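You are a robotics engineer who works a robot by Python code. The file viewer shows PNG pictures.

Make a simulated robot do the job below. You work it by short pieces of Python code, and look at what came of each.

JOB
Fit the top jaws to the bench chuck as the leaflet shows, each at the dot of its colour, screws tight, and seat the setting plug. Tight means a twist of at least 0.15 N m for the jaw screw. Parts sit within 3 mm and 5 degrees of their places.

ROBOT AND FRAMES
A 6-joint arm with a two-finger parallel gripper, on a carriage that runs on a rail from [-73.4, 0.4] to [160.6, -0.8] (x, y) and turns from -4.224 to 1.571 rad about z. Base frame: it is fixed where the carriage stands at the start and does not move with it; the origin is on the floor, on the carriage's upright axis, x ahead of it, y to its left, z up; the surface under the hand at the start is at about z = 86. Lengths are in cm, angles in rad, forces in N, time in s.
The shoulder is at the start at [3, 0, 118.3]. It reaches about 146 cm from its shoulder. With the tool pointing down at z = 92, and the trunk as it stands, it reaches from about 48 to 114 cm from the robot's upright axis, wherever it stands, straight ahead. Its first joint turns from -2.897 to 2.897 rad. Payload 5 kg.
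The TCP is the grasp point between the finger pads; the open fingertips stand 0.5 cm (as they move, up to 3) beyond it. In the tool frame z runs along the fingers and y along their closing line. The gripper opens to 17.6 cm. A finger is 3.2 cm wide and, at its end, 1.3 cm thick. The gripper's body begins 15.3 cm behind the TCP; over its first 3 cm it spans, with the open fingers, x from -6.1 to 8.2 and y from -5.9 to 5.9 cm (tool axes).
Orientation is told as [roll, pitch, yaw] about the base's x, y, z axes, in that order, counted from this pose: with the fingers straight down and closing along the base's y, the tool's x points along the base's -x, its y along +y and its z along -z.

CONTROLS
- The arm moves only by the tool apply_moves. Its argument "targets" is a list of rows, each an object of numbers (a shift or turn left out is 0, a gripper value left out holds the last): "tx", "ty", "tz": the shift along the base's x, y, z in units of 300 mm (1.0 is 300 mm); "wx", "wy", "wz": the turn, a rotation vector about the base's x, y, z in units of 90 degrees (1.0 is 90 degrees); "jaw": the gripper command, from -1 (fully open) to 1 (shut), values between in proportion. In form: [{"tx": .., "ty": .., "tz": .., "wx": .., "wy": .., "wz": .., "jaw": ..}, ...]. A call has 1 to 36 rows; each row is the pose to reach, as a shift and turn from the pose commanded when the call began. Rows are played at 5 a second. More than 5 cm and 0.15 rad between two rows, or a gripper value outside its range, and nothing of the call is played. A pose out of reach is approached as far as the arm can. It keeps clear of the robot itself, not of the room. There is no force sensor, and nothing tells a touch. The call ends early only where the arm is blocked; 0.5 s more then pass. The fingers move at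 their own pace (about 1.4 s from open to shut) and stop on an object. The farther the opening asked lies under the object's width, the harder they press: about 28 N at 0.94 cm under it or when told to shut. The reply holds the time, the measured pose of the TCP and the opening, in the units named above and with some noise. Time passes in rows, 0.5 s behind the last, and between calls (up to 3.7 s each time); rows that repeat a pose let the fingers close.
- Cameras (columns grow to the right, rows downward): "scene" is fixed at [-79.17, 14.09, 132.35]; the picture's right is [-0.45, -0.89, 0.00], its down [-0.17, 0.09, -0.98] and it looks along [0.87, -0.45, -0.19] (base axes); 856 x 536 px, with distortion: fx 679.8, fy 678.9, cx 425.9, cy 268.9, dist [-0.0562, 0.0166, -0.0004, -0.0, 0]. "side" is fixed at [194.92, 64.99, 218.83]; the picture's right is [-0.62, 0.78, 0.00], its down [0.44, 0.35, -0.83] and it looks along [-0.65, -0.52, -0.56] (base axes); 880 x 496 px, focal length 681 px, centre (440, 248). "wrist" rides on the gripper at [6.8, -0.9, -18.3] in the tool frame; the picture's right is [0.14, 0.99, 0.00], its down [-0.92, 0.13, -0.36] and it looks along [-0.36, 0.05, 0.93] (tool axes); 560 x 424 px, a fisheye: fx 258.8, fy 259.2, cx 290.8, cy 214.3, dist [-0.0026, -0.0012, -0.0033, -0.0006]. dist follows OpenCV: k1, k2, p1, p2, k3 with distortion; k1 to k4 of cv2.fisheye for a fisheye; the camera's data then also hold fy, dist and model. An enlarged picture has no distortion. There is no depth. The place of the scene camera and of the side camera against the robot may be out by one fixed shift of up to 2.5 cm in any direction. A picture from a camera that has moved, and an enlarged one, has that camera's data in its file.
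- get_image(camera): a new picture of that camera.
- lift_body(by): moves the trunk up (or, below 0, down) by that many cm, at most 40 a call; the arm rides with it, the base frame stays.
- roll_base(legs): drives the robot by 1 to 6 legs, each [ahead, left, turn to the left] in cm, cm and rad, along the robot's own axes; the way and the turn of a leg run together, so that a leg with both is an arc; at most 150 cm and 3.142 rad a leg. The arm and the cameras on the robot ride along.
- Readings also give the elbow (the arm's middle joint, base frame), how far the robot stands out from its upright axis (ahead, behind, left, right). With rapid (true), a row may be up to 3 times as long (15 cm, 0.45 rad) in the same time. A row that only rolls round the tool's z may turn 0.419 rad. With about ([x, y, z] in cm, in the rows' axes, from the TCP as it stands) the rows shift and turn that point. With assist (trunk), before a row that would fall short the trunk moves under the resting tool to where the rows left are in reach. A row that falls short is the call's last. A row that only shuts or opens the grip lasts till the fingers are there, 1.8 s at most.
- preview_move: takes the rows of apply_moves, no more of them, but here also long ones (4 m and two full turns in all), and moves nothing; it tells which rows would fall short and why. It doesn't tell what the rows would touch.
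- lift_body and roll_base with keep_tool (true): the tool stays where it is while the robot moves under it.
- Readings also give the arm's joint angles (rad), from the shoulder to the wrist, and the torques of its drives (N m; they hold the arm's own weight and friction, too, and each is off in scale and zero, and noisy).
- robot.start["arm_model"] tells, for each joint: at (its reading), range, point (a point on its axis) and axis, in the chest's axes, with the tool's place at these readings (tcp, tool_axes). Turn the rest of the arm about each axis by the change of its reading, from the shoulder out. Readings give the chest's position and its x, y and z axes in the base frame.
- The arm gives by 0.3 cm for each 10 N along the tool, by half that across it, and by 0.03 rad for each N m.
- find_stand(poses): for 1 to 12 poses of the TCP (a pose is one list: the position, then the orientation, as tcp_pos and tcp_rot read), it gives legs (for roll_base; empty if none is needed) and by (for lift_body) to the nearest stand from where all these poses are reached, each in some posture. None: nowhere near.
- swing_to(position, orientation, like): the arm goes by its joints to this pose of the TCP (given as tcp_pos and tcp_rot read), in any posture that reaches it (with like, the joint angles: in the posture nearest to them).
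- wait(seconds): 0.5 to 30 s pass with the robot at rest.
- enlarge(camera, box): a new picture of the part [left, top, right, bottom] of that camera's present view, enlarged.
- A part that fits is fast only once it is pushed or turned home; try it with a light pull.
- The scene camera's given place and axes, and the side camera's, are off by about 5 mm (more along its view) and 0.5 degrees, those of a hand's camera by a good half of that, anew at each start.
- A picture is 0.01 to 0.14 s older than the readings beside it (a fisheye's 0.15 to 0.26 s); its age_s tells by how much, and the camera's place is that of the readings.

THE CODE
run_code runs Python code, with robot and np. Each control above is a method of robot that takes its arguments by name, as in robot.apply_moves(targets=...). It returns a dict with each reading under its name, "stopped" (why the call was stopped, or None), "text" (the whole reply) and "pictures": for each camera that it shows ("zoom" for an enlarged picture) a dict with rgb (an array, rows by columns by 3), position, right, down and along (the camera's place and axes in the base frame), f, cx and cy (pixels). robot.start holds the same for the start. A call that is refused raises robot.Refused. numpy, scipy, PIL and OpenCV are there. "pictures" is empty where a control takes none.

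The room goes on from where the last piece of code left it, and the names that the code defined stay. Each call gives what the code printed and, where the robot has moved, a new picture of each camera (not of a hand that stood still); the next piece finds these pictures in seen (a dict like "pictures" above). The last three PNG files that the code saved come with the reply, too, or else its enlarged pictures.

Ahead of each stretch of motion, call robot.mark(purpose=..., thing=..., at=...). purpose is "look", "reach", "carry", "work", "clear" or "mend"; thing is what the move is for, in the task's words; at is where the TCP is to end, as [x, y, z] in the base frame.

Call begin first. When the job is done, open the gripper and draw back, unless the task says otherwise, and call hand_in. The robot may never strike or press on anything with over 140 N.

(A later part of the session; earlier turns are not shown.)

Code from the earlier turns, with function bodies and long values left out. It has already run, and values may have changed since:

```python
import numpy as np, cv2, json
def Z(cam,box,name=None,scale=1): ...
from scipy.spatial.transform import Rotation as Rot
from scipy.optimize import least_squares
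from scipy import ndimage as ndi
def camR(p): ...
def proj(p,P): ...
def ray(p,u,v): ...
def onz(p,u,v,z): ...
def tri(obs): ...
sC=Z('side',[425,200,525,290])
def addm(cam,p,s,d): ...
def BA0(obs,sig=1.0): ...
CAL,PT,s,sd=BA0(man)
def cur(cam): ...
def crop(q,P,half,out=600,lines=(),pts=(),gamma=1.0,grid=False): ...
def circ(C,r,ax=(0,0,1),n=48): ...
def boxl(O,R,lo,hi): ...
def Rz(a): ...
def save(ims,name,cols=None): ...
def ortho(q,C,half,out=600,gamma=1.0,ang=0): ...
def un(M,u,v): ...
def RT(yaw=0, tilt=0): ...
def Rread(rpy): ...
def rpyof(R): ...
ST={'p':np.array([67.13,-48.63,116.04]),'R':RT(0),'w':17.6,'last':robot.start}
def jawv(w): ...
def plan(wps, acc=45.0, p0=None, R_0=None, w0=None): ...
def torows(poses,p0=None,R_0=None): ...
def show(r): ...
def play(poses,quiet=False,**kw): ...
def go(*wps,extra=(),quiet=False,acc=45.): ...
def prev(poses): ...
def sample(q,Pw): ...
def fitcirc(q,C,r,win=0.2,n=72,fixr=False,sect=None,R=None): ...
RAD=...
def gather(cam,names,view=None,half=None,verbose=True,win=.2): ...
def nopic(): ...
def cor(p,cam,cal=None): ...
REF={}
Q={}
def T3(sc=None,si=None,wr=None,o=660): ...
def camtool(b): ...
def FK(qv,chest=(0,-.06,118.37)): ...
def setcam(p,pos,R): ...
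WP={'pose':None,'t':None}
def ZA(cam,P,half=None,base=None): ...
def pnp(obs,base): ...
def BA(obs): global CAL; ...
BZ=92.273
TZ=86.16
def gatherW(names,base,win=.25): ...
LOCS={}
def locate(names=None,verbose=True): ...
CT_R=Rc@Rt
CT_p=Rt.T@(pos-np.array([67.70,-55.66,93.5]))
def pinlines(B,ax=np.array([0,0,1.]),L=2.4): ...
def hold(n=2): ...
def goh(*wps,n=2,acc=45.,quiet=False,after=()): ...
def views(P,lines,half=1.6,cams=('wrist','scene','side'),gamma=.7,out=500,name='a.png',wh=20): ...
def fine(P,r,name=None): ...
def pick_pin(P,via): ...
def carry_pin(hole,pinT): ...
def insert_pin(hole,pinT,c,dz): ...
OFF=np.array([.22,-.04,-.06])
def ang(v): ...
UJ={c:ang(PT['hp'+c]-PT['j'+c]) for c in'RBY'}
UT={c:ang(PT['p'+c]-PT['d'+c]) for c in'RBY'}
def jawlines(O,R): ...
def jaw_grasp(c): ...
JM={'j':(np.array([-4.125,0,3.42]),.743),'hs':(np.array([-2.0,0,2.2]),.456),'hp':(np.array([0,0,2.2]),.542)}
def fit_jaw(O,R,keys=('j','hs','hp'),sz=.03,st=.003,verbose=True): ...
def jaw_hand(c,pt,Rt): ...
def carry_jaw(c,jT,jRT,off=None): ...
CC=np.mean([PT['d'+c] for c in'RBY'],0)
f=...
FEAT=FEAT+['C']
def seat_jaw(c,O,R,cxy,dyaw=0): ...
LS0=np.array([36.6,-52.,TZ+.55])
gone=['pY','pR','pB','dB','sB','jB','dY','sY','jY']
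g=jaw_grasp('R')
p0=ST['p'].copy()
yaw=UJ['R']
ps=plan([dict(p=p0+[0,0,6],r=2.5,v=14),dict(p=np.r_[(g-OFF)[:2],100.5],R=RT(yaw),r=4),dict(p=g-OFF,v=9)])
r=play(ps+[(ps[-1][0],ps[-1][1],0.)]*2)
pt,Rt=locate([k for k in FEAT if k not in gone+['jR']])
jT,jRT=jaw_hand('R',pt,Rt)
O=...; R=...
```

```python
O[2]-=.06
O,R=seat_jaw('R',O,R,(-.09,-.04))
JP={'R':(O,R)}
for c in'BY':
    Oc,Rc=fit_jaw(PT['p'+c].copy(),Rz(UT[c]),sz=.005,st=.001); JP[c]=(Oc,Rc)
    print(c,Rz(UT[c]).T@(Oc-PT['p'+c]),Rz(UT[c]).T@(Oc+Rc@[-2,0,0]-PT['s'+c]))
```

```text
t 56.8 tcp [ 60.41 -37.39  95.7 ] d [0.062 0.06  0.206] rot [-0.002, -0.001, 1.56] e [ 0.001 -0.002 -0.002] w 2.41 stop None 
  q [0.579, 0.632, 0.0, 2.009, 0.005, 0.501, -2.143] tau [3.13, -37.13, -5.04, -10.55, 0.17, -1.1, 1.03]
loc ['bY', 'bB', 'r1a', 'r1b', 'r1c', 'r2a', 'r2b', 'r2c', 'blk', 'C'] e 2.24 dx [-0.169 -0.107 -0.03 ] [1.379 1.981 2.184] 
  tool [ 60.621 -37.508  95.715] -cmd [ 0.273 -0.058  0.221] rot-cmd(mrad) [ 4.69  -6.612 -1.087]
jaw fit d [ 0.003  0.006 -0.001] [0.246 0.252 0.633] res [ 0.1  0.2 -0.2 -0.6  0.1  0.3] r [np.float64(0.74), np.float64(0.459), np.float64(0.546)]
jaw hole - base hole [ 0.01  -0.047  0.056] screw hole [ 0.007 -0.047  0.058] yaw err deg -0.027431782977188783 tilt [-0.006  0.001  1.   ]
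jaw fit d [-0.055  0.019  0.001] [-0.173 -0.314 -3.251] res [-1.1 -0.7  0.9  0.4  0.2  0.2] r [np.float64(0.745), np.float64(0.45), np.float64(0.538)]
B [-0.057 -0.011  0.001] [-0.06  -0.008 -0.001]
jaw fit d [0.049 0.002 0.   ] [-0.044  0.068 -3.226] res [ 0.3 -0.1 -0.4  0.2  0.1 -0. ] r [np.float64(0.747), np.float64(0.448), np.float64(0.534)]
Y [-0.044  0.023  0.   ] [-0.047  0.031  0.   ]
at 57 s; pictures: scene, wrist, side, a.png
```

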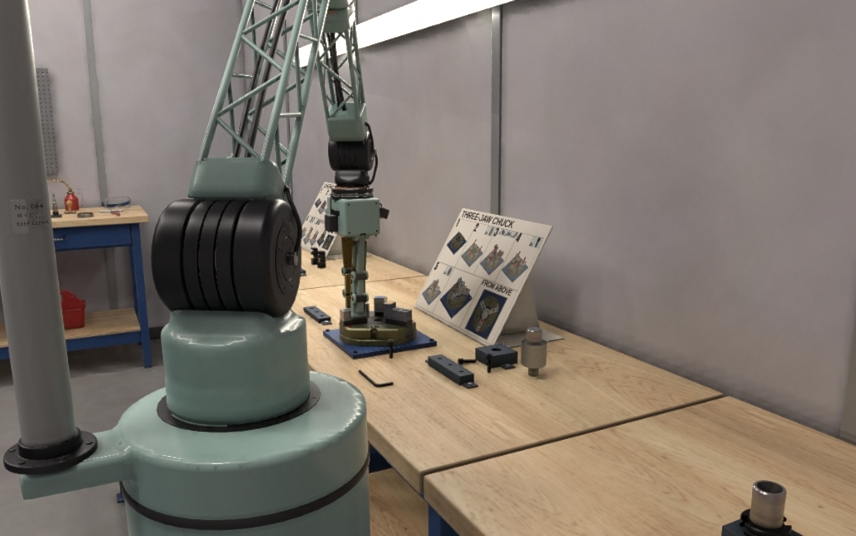

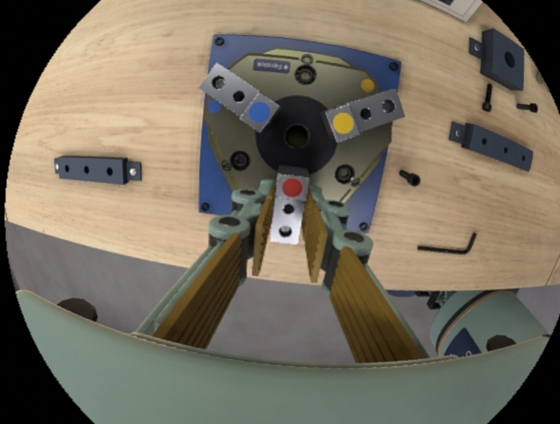

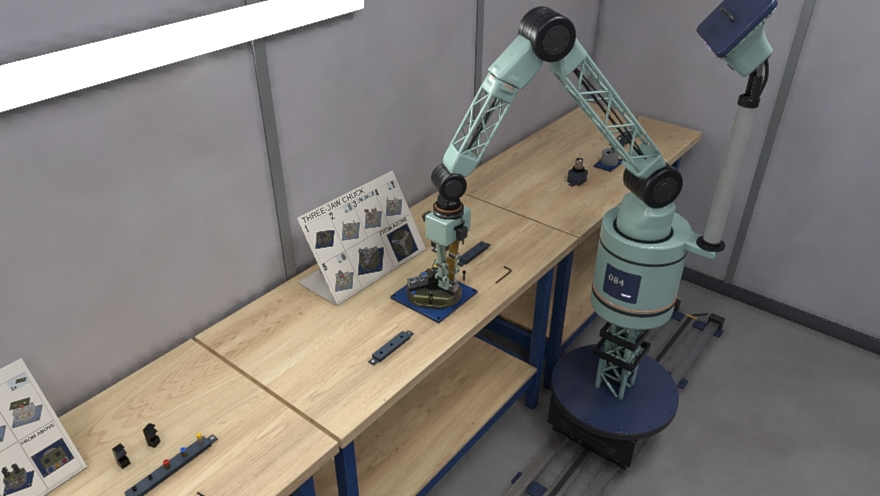

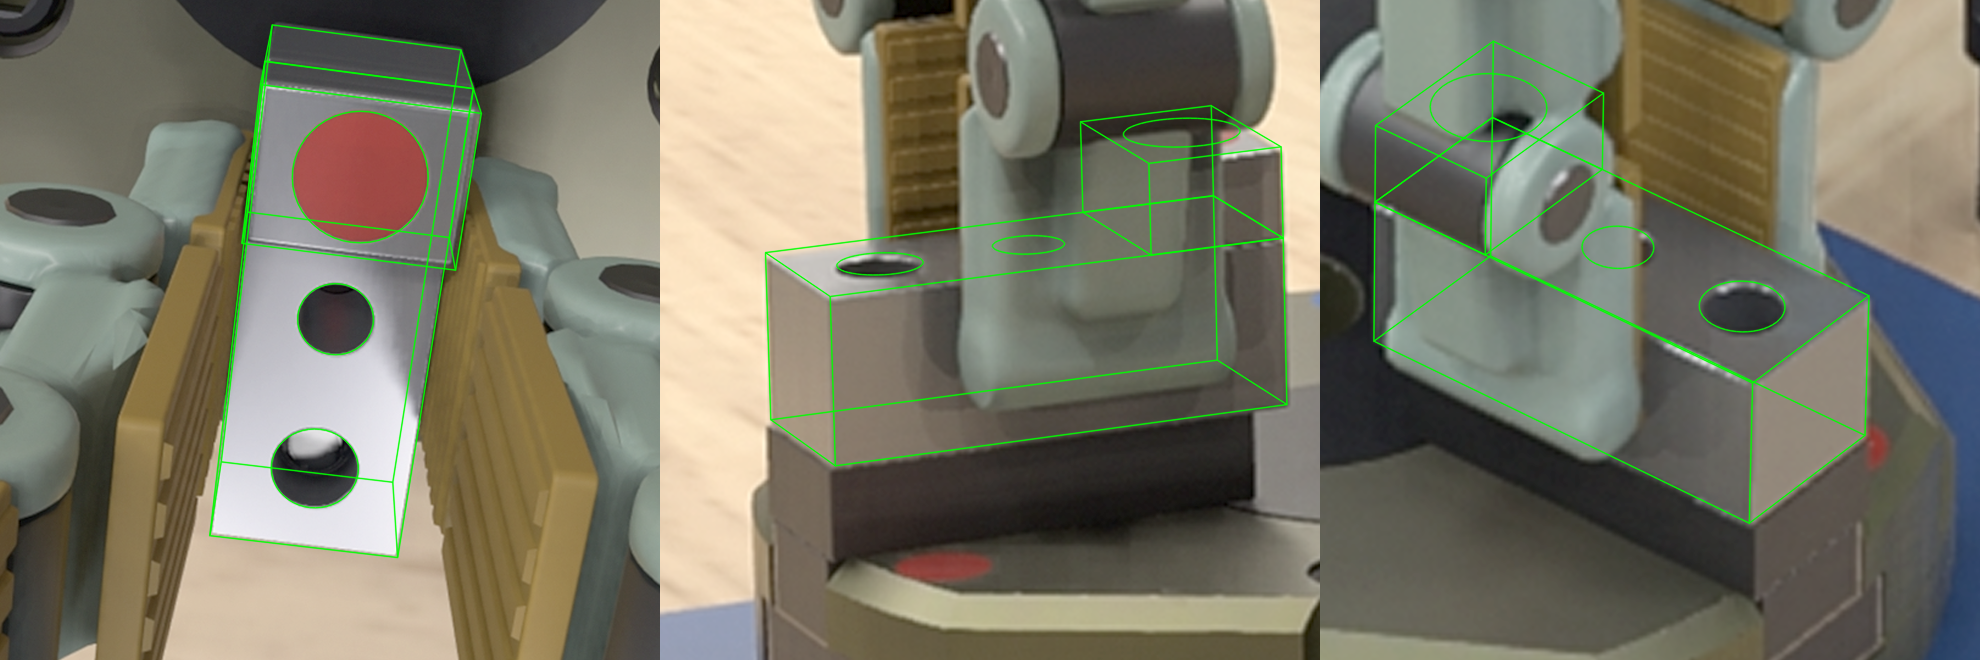

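```python
FEAT.remove('C')
pt,Rt=locate([k for k in FEAT if k not in gone+['jR','dR','sR']])
for c in'BY':
    Oc,Rc=fit_jaw(PT['p'+c].copy(),Rz(UT[c]),sz=.005,st=.001); JP[c]=(Oc,Rc)
    print(c,Rz(UT[c]).T@(Oc-PT['p'+c]),Rz(UT[c]).T@(Oc+Rc@[-2,0,0]-PT['s'+c]))
print('C',fitcirc(ZA('wrist',CC,half=30),CC,1.04,win=.15))
PL=np.r_[PT['plug'][:2]+[.02,.03],TZ]
def pluglines(B,R=np.eye(3)): return [circ(B+R@[0,0,z],r,R[:,2]) for z,r in((0.1,1.0),(1.9,1.0),(2.0,2.5),(6.6,2.5),(6.6,1.5),(9.3,1.5))]
views(PL+[0,0,4.7],pluglines(PL),half=5.5,cams=('scene','side'),out=800,gamma=1);
Pl=np.array([36.9,-52.3,TZ+.55])
ims=views(Pl,[],half=3,out=600,wh=22,name=None); save(ims,'b.png')
```

```text
loc ['bY', 'bB', 'r1a', 'r1b', 'r1c', 'r2a', 'r2b', 'r2c', 'blk'] e 0.40 dx [-0.174 -0.106 -0.029] [1.312 2.068 2.22 ] 
  tool [ 60.617 -37.508  95.715] -cmd [ 0.269 -0.058  0.221] rot-cmd(mrad) [ 4.635 -6.714 -1.084]
jaw fit d [-0.058  0.019  0.001] [-0.181 -0.331 -3.232] res [-1.1 -0.7  0.9  0.4  0.3  0.2] r [np.float64(0.745), np.float64(0.45), np.float64(0.538)]
B [-0.06  -0.013  0.001] [-0.063 -0.01  -0.001]
jaw fit d [0.046 0.002 0.   ] [-0.038  0.062 -3.178] res [ 0.3 -0.1 -0.4  0.1  0.1 -0. ] r [np.float64(0.747), np.float64(0.448), np.float64(0.534)]
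Y [-0.041  0.021  0.   ] [-0.045  0.029  0.   ]
C (array([ 60.601, -42.824,  91.097]), np.float64(1.0742449394376248), 0.006665499852135548)
at 57 s; pictures: a.png, b.png
```

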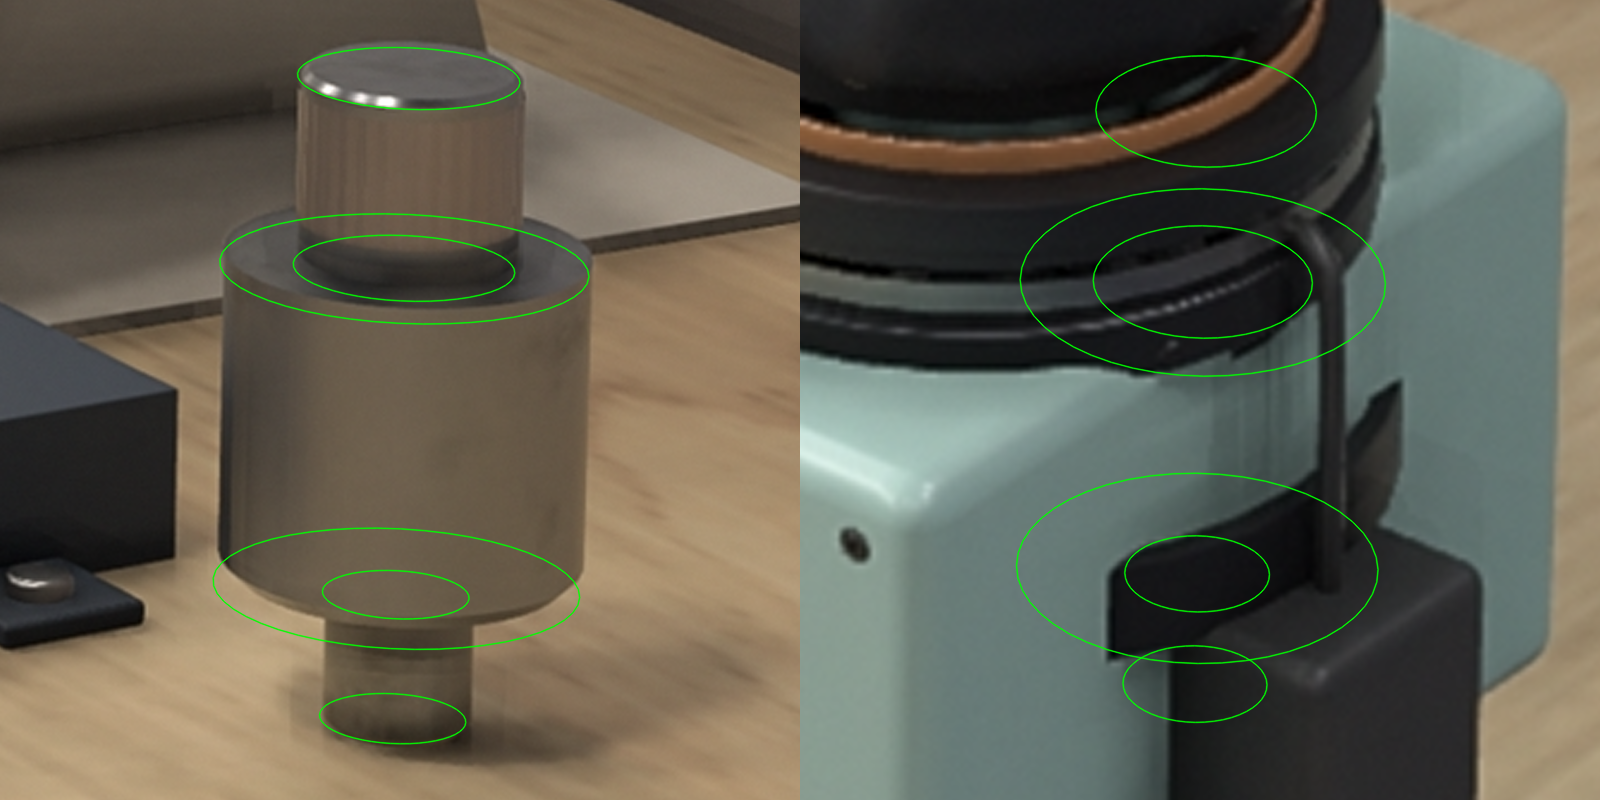

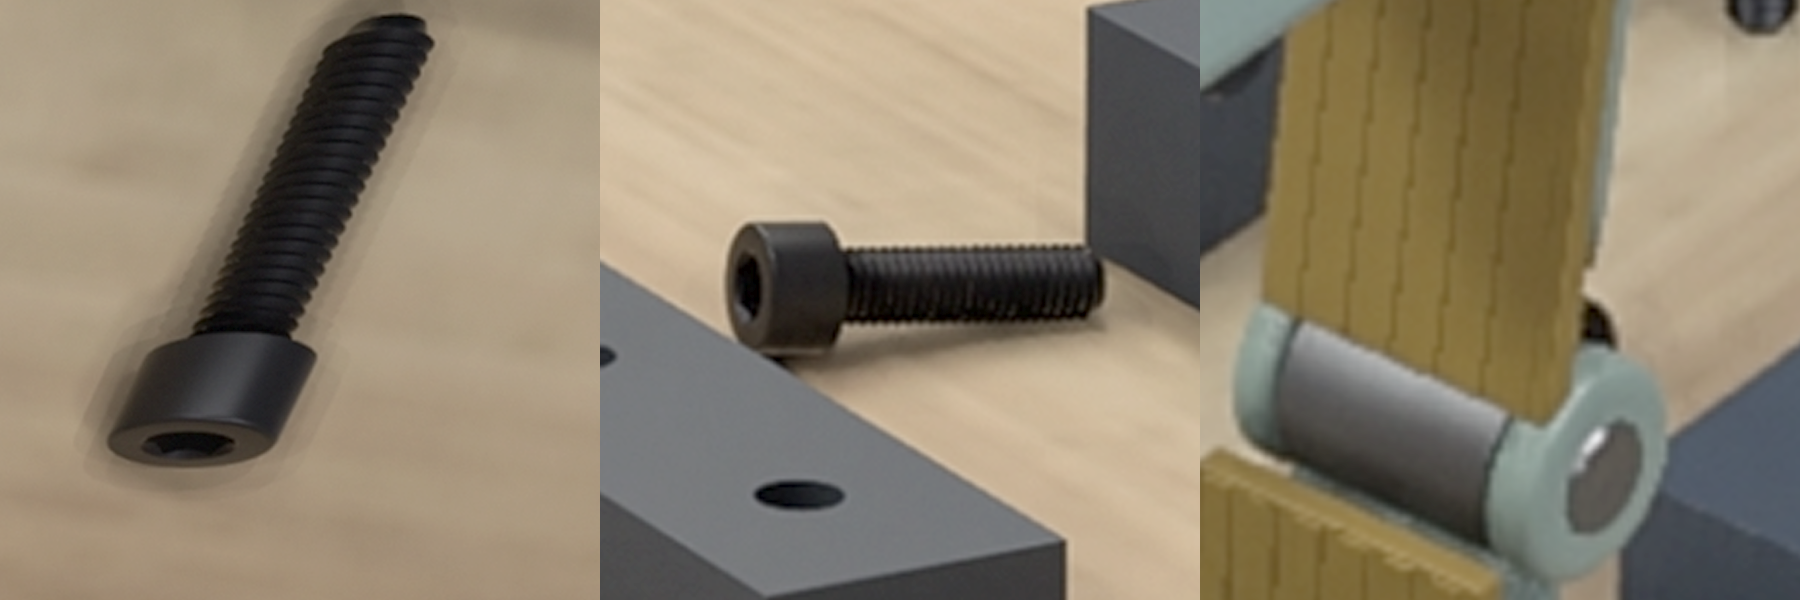

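```python
def ring(z,r,n=40): t=np.linspace(0,2*np.pi,n,endpoint=False); return np.c_[r*np.cos(t),r*np.sin(t),np.full(n,z)]
# screw frame: origin at the middle of the head's top, z up (shank along -z)
SCREW=[np.vstack([ring(0,.6),ring(-.05,.65),ring(-.8,.65)]),np.vstack([ring(-.8,.38),ring(-3.68,.38),ring(-3.8,.29)])]
def outline(q,parts,O,R,step=4,occ=()):
    H=[]; 
    for V in parts:
        uv=proj(q,O+V@R.T); ix=cv2.convexHull(uv.astype(np.float32),returnPoints=False)[:,0]; H.append((V[ix],uv[ix]))
    OC=[cv2.convexHull(proj(q,V).astype(np.float32)) for V in occ]
    out=[]
    for j,(V,uv) in enumerate(H):
        c=uv.mean(0); acc=0
        for i in range(len(V)):
            a,b=uv[i],uv[(i+1)%len(V)]; L=np.linalg.norm(b-a)
            if L<1e-6: continue
            n=np.array([b[1]-a[1],a[0]-b[0]])/L; n*=np.sign(n@(a-c))
            s=acc
            while s<L:
                p=a+(b-a)*s/L; s0=s; s+=step
                if any(cv2.pointPolygonTest(H[k][1].astype(np.float32),(float(p[0]),float(p[1])),True)>-2 for k in range(len(H)) if k!=j): continue
                if any(cv2.pointPolygonTest(h,(float(p[0]),float(p[1])),True)>-4 for h in OC): continue
                out.append((V[i]+(V[(i+1)%len(V)]-V[i])*s0/L,p,n,j))
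            acc=s-L
    return out
def edgefit(qs,parts,O,R,wins=(.3,.15,.08,.06),dark=True,prior=(1,1,1,.3,.3,.3),occ=(),keep=None,verbose=True,gmin=4):
    O0=np.array(O,float); R00=R; x=np.zeros(6)
    for win in wins:
        O=O0+x[:3]; R=Rot.from_rotvec(x[3:]).as_matrix()@R00; D=[]
        for q in qs:
            if 'gr' not in q: q['gr']=cv2.GaussianBlur(q['rgb'].astype(np.float32),(0,0),.7)
            sc=q['f']/(camR(q)[2]@(O-q['position'])); S=outline(q,parts,O,R,step=max(2,sc*.06),occ=occ)
            if keep: S=[s for s in S if keep(q,s)]
            if not S: continue
            V=np.array([s[0] for s in S]); P=np.array([s[1] for s in S]); N=np.array([s[2] for s in S])
            w=max(win*sc,2.5); t=np.linspace(-w,w,41); X=P[:,None]+N[:,None]*t[None,:,None]; Hh,Ww=q['rgb'].shape[:2]
            ok=((X[...,0]>0)&(X[...,0]<Ww-1)&(X[...,1]>0)&(X[...,1]<Hh-1)).all(1)
            v=np.stack([ndi.map_coordinates(q['gr'][...,c],[X[...,1],X[...,0]],order=1,mode='nearest') for c in range(3)],-1)
            g=np.gradient(v.mean(2),t,axis=1) if dark else np.linalg.norm(np.gradient(v,t,axis=1),axis=2)/1.7
            g=ndi.gaussian_filter1d(g,1.2,axis=1); k=g.argmax(1); gm=g.max(1)
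            ww=np.clip(g-.7*gm[:,None],0,None)*(np.abs(np.arange(41)[None]-k[:,None])<=9); e=(ww*t).sum(1)/np.maximum(ww.sum(1),1e-9)
            ok&=(gm>gmin)&(k>0)&(k<40); wt=np.clip(gm/12,0,1)
            D.append((q,V[ok],(P+N*e[:,None])[ok],N[ok],wt[ok]/max(sc*.012,.45)))
        def res(x):
            Rn=Rot.from_rotvec(x[3:]).as_matrix()@R00
            return np.concatenate([((proj(q,O0+x[:3]+V@Rn.T)-P)*N).sum(1)*w for q,V,P,N,w in D if len(V)]+[x/np.array(prior)*3])
        s=least_squares(res,x,loss='cauchy',f_scale=1.2); x=s.x
    if verbose: print('fit d',x[:3],'rot(deg)',np.degrees(x[3:]),'n',[len(d[1]) for d in D],'med %.2f'%np.median(np.abs(s.fun[:-6])))
    return O0+x[:3],Rot.from_rotvec(x[3:]).as_matrix()@R00
def drawfit(qs,parts,O,R,P,half,out=450,gamma=.6,lines=()):
    ims=[]
    for q in qs:
        im=crop(q,P,half,out,gamma=gamma,lines=lines); M=crop.M
        for s in outline(q,parts,O,R,step=2):
            u=M[:,:2]@s[1]+M[:,2]; cv2.circle(im,(int(round(u[0]*16)),int(round(u[1]*16))),10,(0,255,0),-1,cv2.LINE_AA,4)
        ims.append(im)
    return ims
Rl=Rot.from_rotvec([-np.pi/2+.085,0,0]).as_matrix()
qs=[Q['wrist'],REF['lie']['wrist'],Q['scene'],cor(sC,'side')]
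LO,LR=edgefit(qs,SCREW,[37.,-50.45,TZ+.68],Rl,wins=(.5,.3,.15,.08,.06)); print(LO,LR[:,2],LO+LR@[0,0,-3.8])
ims=drawfit(qs,SCREW,LO,LR,LO+LR@[0,0,-1.9],2.6)
SC={}
for k in('scr1','scr2'):
    qs=[ZA('wrist',PT[k]-[0,0,1.9],half=20),ZA('scene',PT[k]),cor(sC,'side')]
    O_,R_=edgefit(qs,SCREW,np.r_[PT[k][:2],TZ+3.8],np.eye(3)); print(k,O_,R_[:,2]); SC[k]=O_
    ims+=drawfit(qs,SCREW,O_,R_,O_-[0,0,1.9],2.6)+[0*ims[0]]
save(ims,'a.png',4)
```

```text
fit d [ 0.538 -0.447  0.054] rot(deg) [ 3.495 29.234 -4.803] n [206, 178, 130, 62] med 0.70
[ 37.538 -50.897  86.894] [0.136 0.984 0.111] [ 37.021 -54.638  86.471]
fit d [0.052 0.044 0.029] rot(deg) [ 0.096  0.224 -1.132] n [110, 93, 69] med 0.40
scr1 [ 47.959 -40.4    89.989] [ 0.004 -0.002  1.   ]
fit d [-0.005  0.045  0.027] rot(deg) [-0.201  0.453 -1.086] n [211, 110, 65] med 0.59
scr2 [ 30.578 -53.777  89.987] [0.008 0.003 1.   ]
at 57 s; pictures: a.png
```

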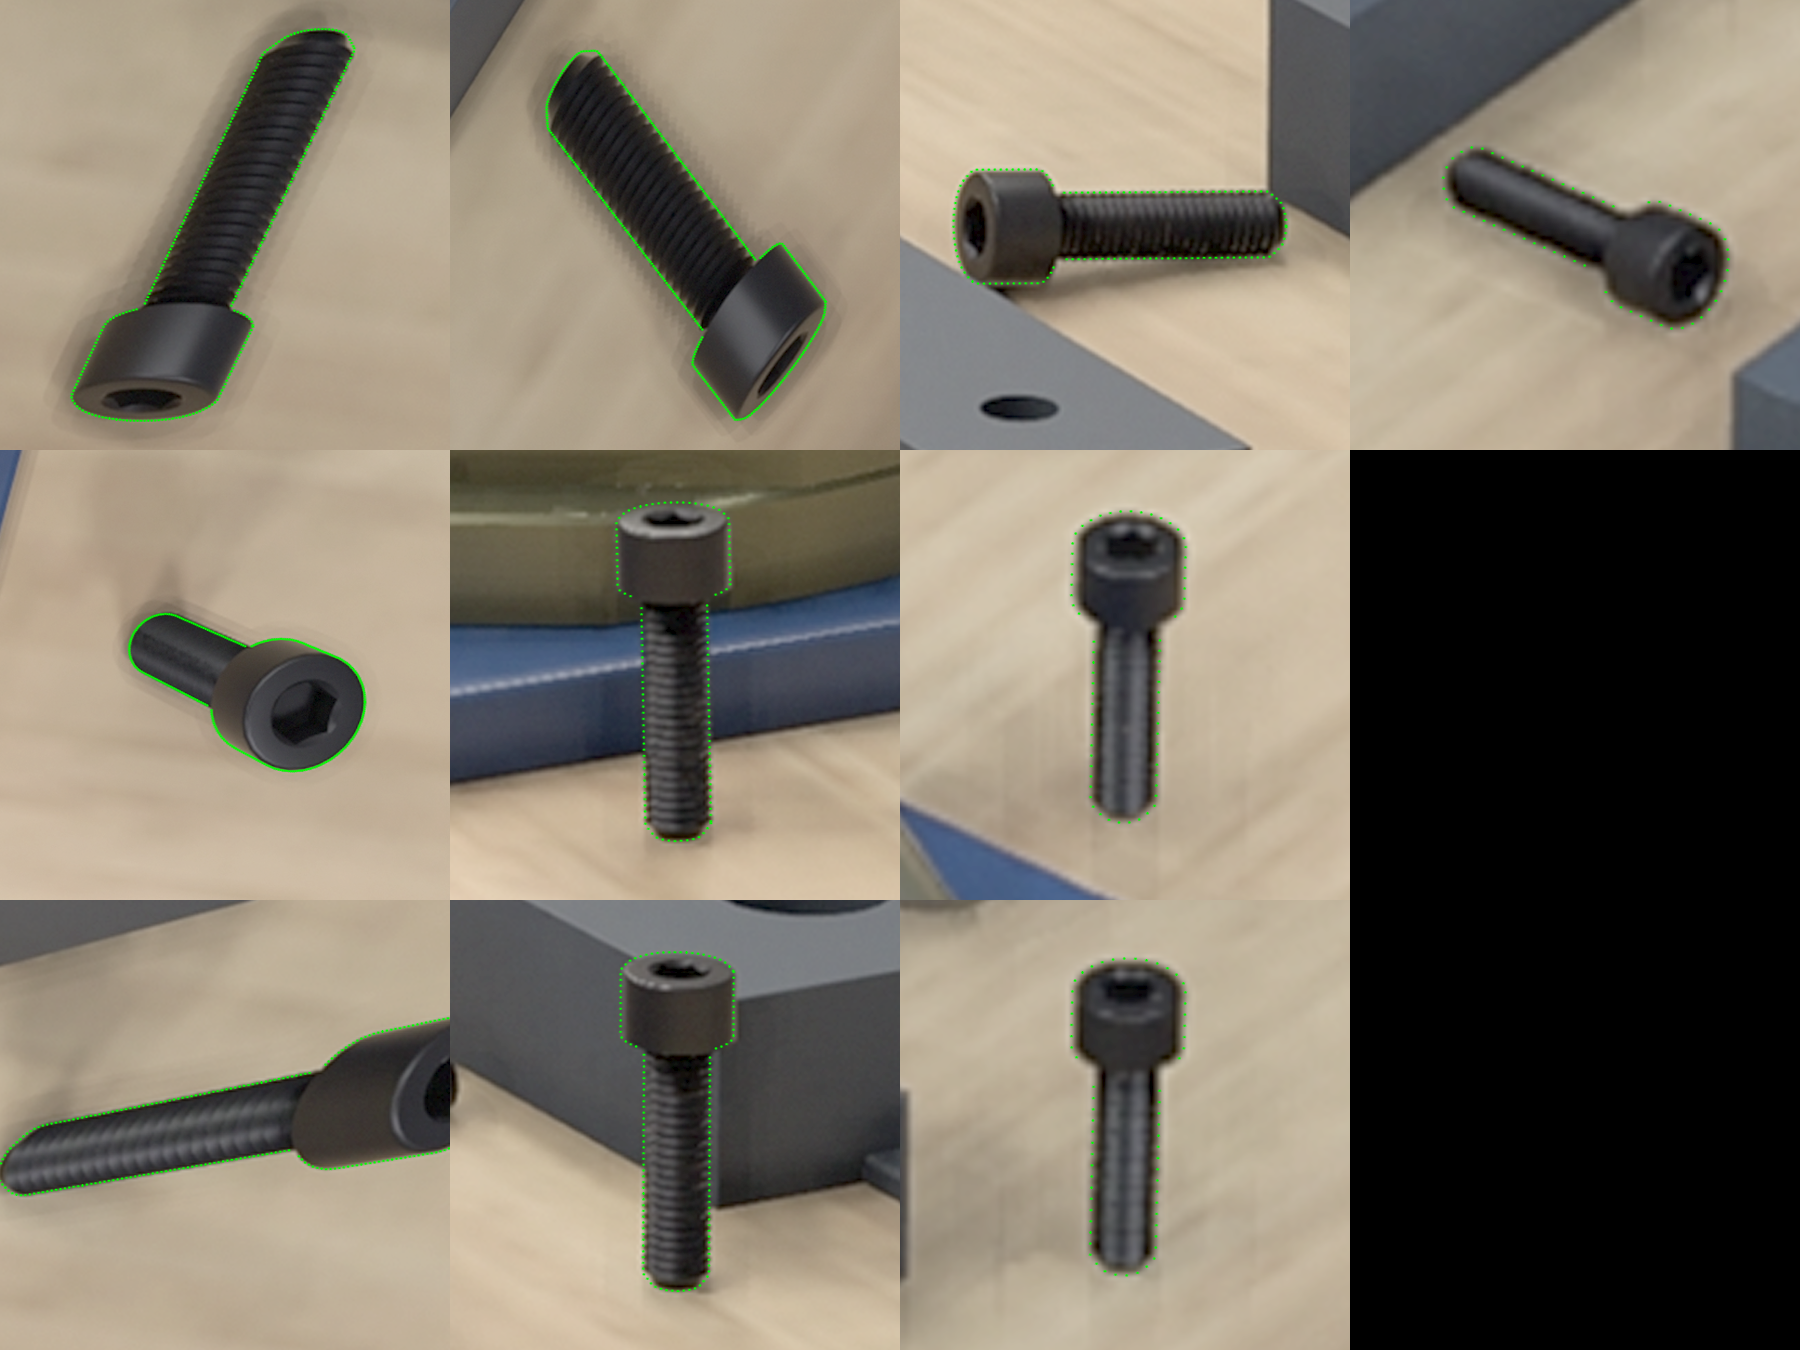

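```python
def refit_CT(keys,free):
    global CT_R,CT_p
    def res(x):
        r=[]
        for k in keys:
            L=LOCS[k]; Rt=L['R'].T@CT_R@Rot.from_rotvec(x[:3]).as_matrix(); pt=L['pos']-Rt@(CT_p+x[3:6])
            r+=list((Rot.from_matrix(Rt@L['Rc'].T).as_rotvec()-x[6:9])/.002)
            if k in free: r+=list((pt-L['p']-x[9:12])/.04)
        return np.r_[r,x[2]/.001,x[3:6]/[.3,.3,.01],x[6:9]/.004]
    s=least_squares(res,np.zeros(12),loss='soft_l1'); return s
good=[k for k,L in LOCS.items() if len(L['ob'])>=5]
print([(k,len(LOCS[k]['ob']),round(np.degrees(rpyof(LOCS[k]['Rc'])[2]))) for k in LOCS])
s=refit_CT(good,good); print(s.x[:3]*1000,s.x[3:6],s.x[6:9]*1000,s.x[9:12],np.sqrt(np.mean(s.fun**2)))
```

```text
[(1, 13, 0), (2, 13, 0), (3, 7, 0), (4, 8, 0), (5, 7, 0), (7, 12, 0), (8, 10, 0), (9, 11, 0), (11, 10, 0), (12, 9, 0), (13, 9, 0), (15, 3, -149), (16, 11, -30), (17, 10, -30), (19, 3, -15), (20, 4, 30), (21, 6, 30), (23, 4, 38), (24, 9, 89), (25, 9, 89)]
[-6.705  1.688  0.029] [ 0.04   0.101 -0.   ] [3.691 0.022 0.341] [ 0.244 -0.029  0.01 ] 1.4542089060173933
at 57 s; pictures: none, as the robot has not moved
```

```python
CT_R=CT_R@Rot.from_rotvec(s.x[:3]).as_matrix(); CT_p=CT_p+s.x[3:6]
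OFF=np.array([.25,-.03,-.07])
for c in'BY':
    Oc,Rc=JP[c]; PT['J'+c]=Oc+Rc@JM['j'][0]; RAD['J'+c]=.744; PT['P'+c]=Oc+Rc@JM['hp'][0]; RAD['P'+c]=.537; PT['S'+c]=Oc+Rc@JM['hs'][0]; RAD['S'+c]=.452
FEAT=['bY','bR','bB','r1a','r1b','r1c','r2a','r2b','r2c','blk','JB','JY','PB','PY']
p0=ST['p'].copy()
robot.mark(purpose='clear',thing='red jaw',at=[60.6,-37.5,101.])
play([(p0+[0,.04,.17],ST['R'],0.),(p0+[0,.04,.2],ST['R'],2.6),(p0+[0,.04,.2],ST['R'],3.8)],quiet=True)
Rg=RT(UT['R']); sT=np.array([.8,0,2.8-.7])   # head top in the tool frame
g=SC['scr1']-Rg@sT
robot.mark(purpose='reach',thing='jaw screw',at=[float(t) for t in g])
ps=plan([dict(p=p0+[0,0,5.5],r=2.,v=14),dict(p=np.r_[(g-OFF)[:2],100.],R=Rg,w=2.8,r=4),dict(p=g-OFF,v=8)])
r=play(ps+[(ps[-1][0],ps[-1][1],0.)]*2)
pt,Rt=locate()
def fingers(pt,Rt,w):
    L=[]
    for sg in(1,-1):
        L.append(pt+np.array([[x,sg*y,z] for x in(-1.62,1.62) for y in(w/2,w/2+1.35) for z in(2.82,-2)])@Rt.T)
        L.append(pt+np.array([[x,sg*y,z] for x in(-1.85,1.85) for y in(w/2,w/2+2.7) for z in(-.1,-8)])@Rt.T)
    return L
def fit_screw(O,R,pt,Rt,cams=('wrist','scene','side'),name='a.png',lines=(),held=True,**kw):
    qs=[ZA(c,O+R@[0,0,-1.9],half=22 if c=='wrist' else None) for c in cams]
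    O,R=edgefit(qs,SCREW,O,R,occ=fingers(pt,Rt,1.3) if held else (),**kw)
    save(drawfit(qs,SCREW,O,R,O+R@[0,0,-1.9],2.8,out=600,lines=lines),name)
    return O,R
O,R=fit_screw(SC['scr1'],np.eye(3),pt,Rt,wins=(.15,.08,.06),prior=(.3,.3,.1,.03,.03,.01)); sT=Rt.T@(O-pt); sRT=Rt.T@R; print(sT,sRT[:,2])
```

```text
t 61.0 tcp [ 47.86 -39.65  92.1 ] d [ 0.146 -0.08  -0.059] rot [0.0, -0.003, 1.566] e [ 0.003 -0.     0.001] w 1.17 stop None 
  q [0.724, 0.614, 0.0, 2.217, 0.002, 0.312, -2.29] tau [2.45, -34.73, -4.86, -7.91, 0.2, -0.52, 1.0]
loc ['bR', 'JB', 'JY', 'PB', 'PY'] e 0.65 dx [-0.011 -0.107  0.078] [0.466 0.973 3.57 ] 
  tool [ 47.945 -39.615  92.113] -cmd [ 0.232 -0.046 -0.046] rot-cmd(mrad) [3.453 3.952 0.709]
fit d [ 0.005 -0.034  0.042] rot(deg) [ 0.021  0.835 -0.006] n [55, 54, 21] med 0.41
[ 0.826 -0.031  2.079] [-0.003 -0.011 -1.   ]
at 61 s; pictures: scene, wrist, side, a.png
```

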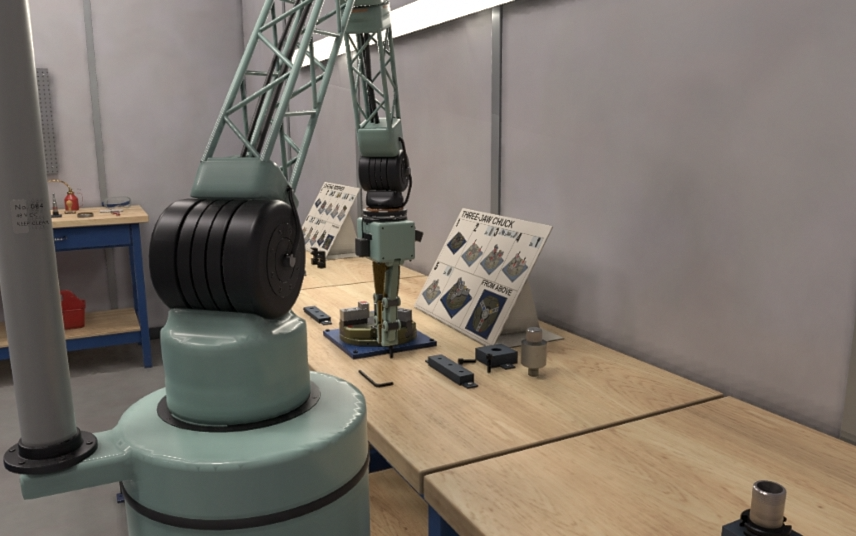

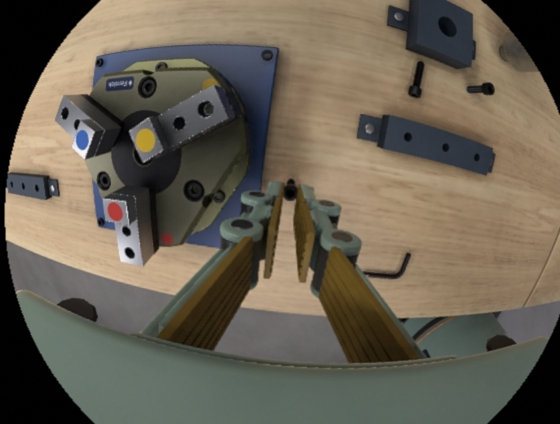

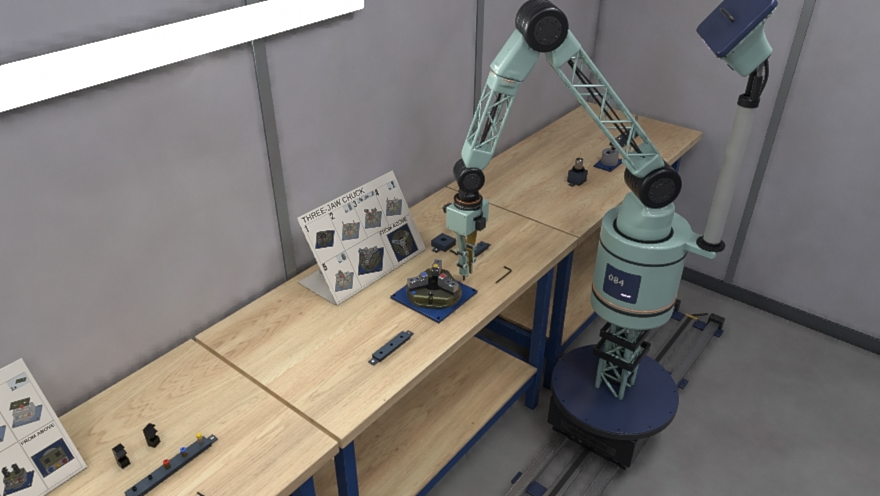

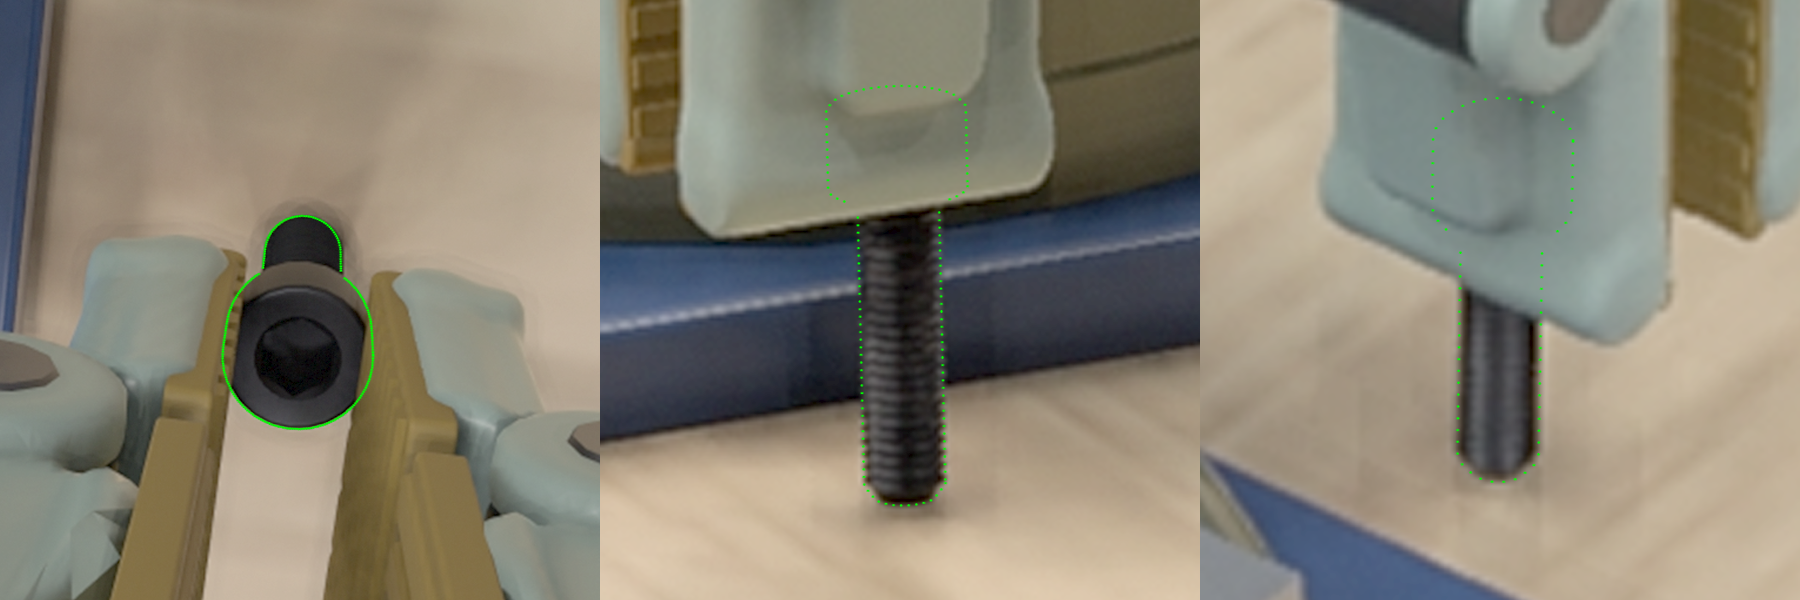

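```python
Oc,Rc=fit_jaw(PT['pR'].copy(),Rz(UT['R']),sz=.005,st=.001); JP['R']=(Oc,Rc); print('R',Rz(UT['R']).T@(Oc-PT['pR']),Rz(UT['R']).T@(Oc+Rc@[-2,0,0]-PT['sR']))
c='R'; PT['J'+c]=Oc+Rc@JM['j'][0]; RAD['J'+c]=.744; PT['P'+c]=Oc+Rc@JM['hp'][0]; RAD['P'+c]=.537; PT['S'+c]=Oc+Rc@JM['hs'][0]; RAD['S'+c]=.452
FEAT+=['JR','PR']
q=ZA('wrist',PT['r2a'],half=20); REF['rackhole']=q
save([crop(q,PT['r2a'],1.2,500,gamma=.4),crop(q,PT['r2a'],1.2,500,gamma=.4,lines=[circ(PT['r2a']-[0,0,d],.43) for d in(0,1,1.5)])],'b.png')
for k in('r2a','r2b','r2c'): print(k,fitcirc(ZA('wrist',PT[k],half=20),PT[k],.43))
REF['lie2']=ZA('wrist',LO+LR@[0,0,-1.9],half=22)
def carry_screw(c,Rn,sT,sRT,off,top=3.):
    tipT=sT+sRT@[0,0,-3.8]
    h=PT['S'+c]+[0,0,.3]-Rn@tipT
    robot.mark(purpose='carry',thing='jaw screw',at=[float(t) for t in h-[0,0,2.5]])
    p0=ST['p'].copy(); z=h[2]+top
    r=goh(dict(p=np.r_[p0[:2],z],r=3,v=16),dict(p=np.r_[(h-off)[:2],z],R=Rn,r=2.2,om=.73),dict(p=h-off,v=6))
    pt,Rt=locate()
    O,R=fit_screw(pt+Rt@sT,Rt@sRT,pt,Rt,wins=(.12,.08,.06),prior=(.1,.1,.1,.03,.03,.01),lines=[circ(PT['S'+c],.452)])
    print('tip-hole',O+R@[0,0,-3.8]-PT['S'+c],'pred',pt+Rt@tipT-PT['S'+c],'axis',R[:,2])
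    return O,R
O,R=carry_screw('R',ST['R'],sT,sRT,OFF)
```

```text
jaw fit d [-0.008 -0.011  0.001] [ 0.469  0.025 -2.49 ] res [-0.   0.9 -0.2 -0.4  0.2 -0.7] r [np.float64(0.743), np.float64(0.453), np.float64(0.542)]
R [-0.011  0.008  0.001] [-0.011  0.015 -0.   ]
r2a (array([ 37.989, -46.747,  88.06 ]), np.float64(0.4314782404722623), 0.000994173267473475)
r2b (array([ 33.584, -46.727,  88.061]), np.float64(0.43134698851770586), 0.001214407409028596)
r2c (array([ 29.175, -46.707,  88.061]), np.float64(0.43041297367758086), 0.0012945353203117232)
t 63.6 tcp [ 60.38 -36.22 100.76] d [-0.011  0.172  0.039] rot [-0.001, -0.003, 1.566] e [ 0.003 -0.001  0.001] w 1.17 stop None 
  q [0.564, 0.562, 0.0, 1.998, 0.002, 0.581, -2.129] tau [4.71, -37.81, -5.4, -13.08, -0.11, -0.84, 0.83]
loc ['bY', 'bB', 'r1a', 'r1b', 'r1c', 'r2a', 'r2b', 'r2c', 'blk', 'JB', 'JY', 'PB', 'PY', 'JR'] e 0.74 dx [-0.143 -0.122 -0.033] [1.283 1.762 1.37 ] 
  tool [ 60.605 -36.36  100.627] -cmd [ 0.213  0.032 -0.094] rot-cmd(mrad) [2.893 3.388 0.438]
fit d [ 0.006 -0.018  0.058] rot(deg) [0.084 0.245 0.021] n [35, 70, 17] med 0.75
tip-hole [-0.067  0.066  0.331] pred [-0.056  0.079  0.273] axis [ 0.018 -0.001  1.   ]
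at 64 s; pictures: scene, wrist, side, b.png, a.png
```

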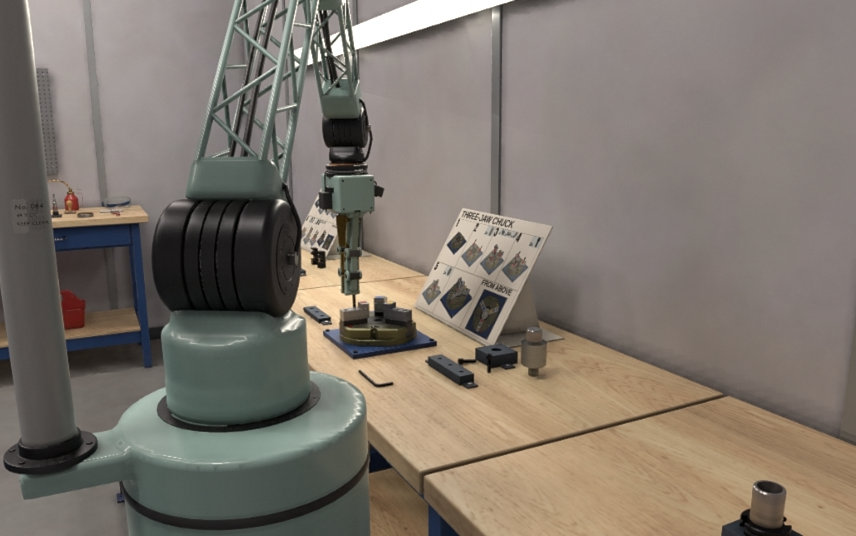

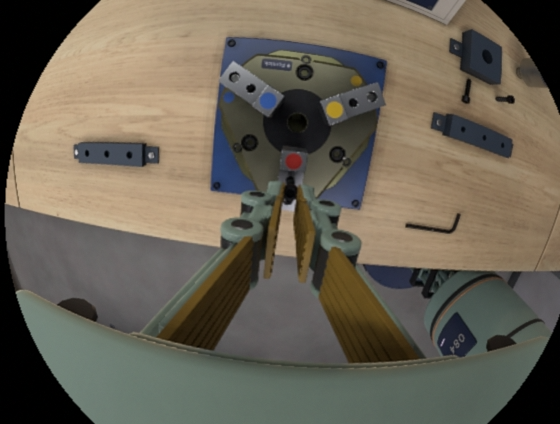

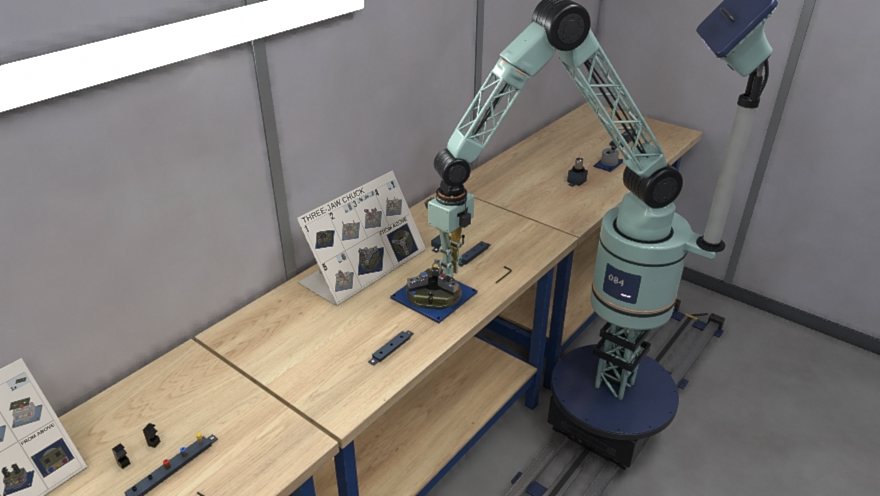

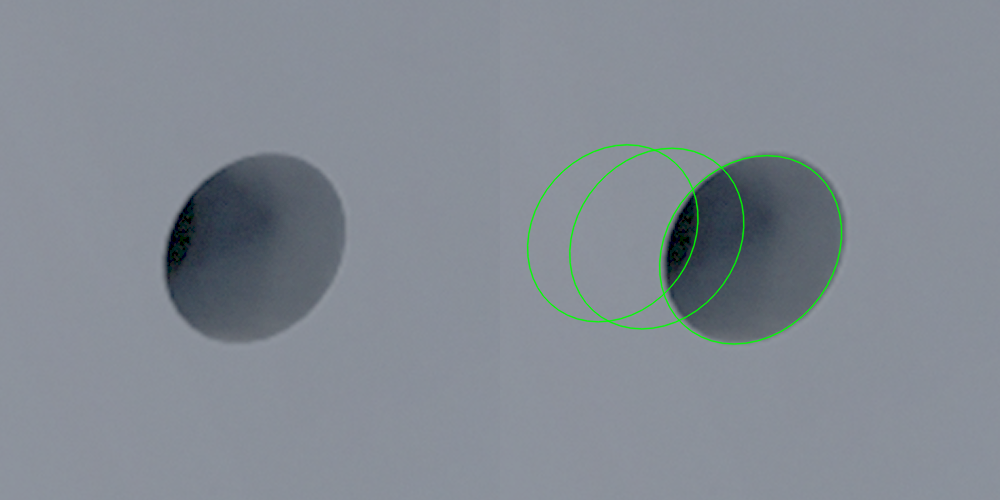

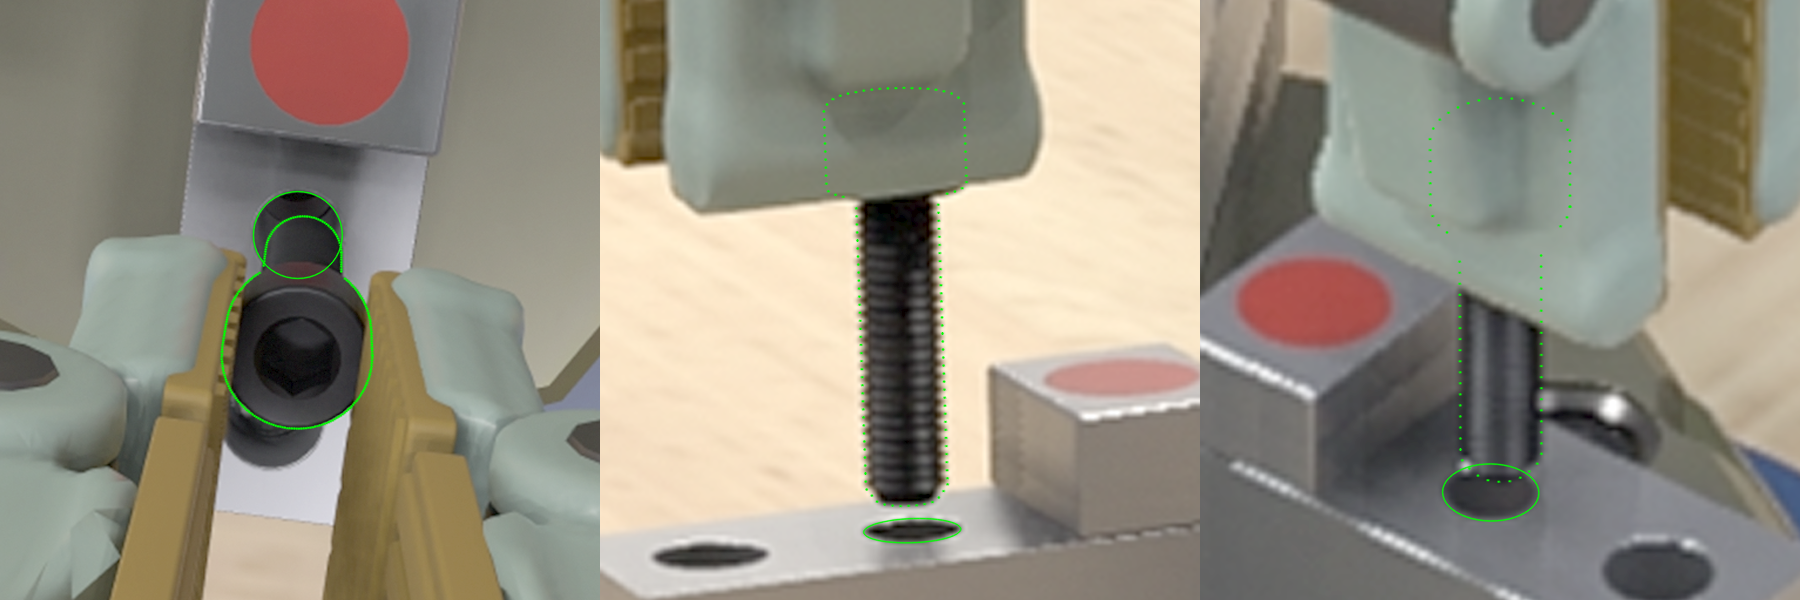

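```python
def align_about(Pw,axis,pt,gain=1.):
    # turn that brings axis to vertical about the world point Pw; returns new command pose
    w=np.cross(axis,[0,0,1.]); n=np.linalg.norm(w); w=w/max(n,1e-9)*np.arcsin(min(n,1))*gain; D=Rot.from_rotvec(w).as_matrix()
    return ST['p']+(D@(pt-Pw)-(pt-Pw)),D@ST['R']
pt,Rt=WP['tool']; tip=O+R@[0,0,-3.8]; sT=Rt.T@(O-pt); sRT=Rt.T@R
p1,R1=align_about(tip,R[:,2],pt,.8); p1=p1+[.06,-.06,0]
r=goh(dict(p=p1+[0,0,-.12],R=R1,v=1.,r=.05),dict(p=p1+[0,0,-.3-2.2-.3],v=2.5))
pt,Rt=locate()
O=pt+Rt@sT; R=Rt@sRT; print('tip - base hole',O+R@[0,0,-3.8]-PT['sR'],R[:,2])
qs=[ZA(c,O-[0,0,1],half=22 if c=='wrist' else None) for c in('wrist','scene','side')]; save(drawfit(qs,SCREW,O,R,O-[0,0,1],2.8,out=600),'a.png')
```

```text
t 65.5 tcp [ 60.41 -36.44  97.89] d [ 0.044  0.006 -0.031] rot [-0.014, -0.006, 1.566] e [0.007 0.001 0.001] w 1.17 stop None 
  q [0.571, 0.595, 0.0, 2.021, 0.023, 0.517, -2.155] tau [3.6, -35.83, -2.85, -12.36, -0.24, -0.66, 0.61]
loc ['bY', 'bB', 'r1a', 'r1b', 'r1c', 'r2a', 'r2b', 'r2c', 'blk', 'JB', 'JY', 'PB', 'PY', 'JR', 'PR'] e 0.69 dx [-0.083 -0.105  0.007] [-0.84   1.113  2.273] 
  tool [ 60.592 -36.445  97.863] -cmd [ 0.225  0.001 -0.057] rot-cmd(mrad) [6.027 4.34  0.917]
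tip - base hole [-0.015 -0.019 -0.235] [ 0.005 -0.003  1.   ]
at 66 s; pictures: scene, wrist, side, a.png
```

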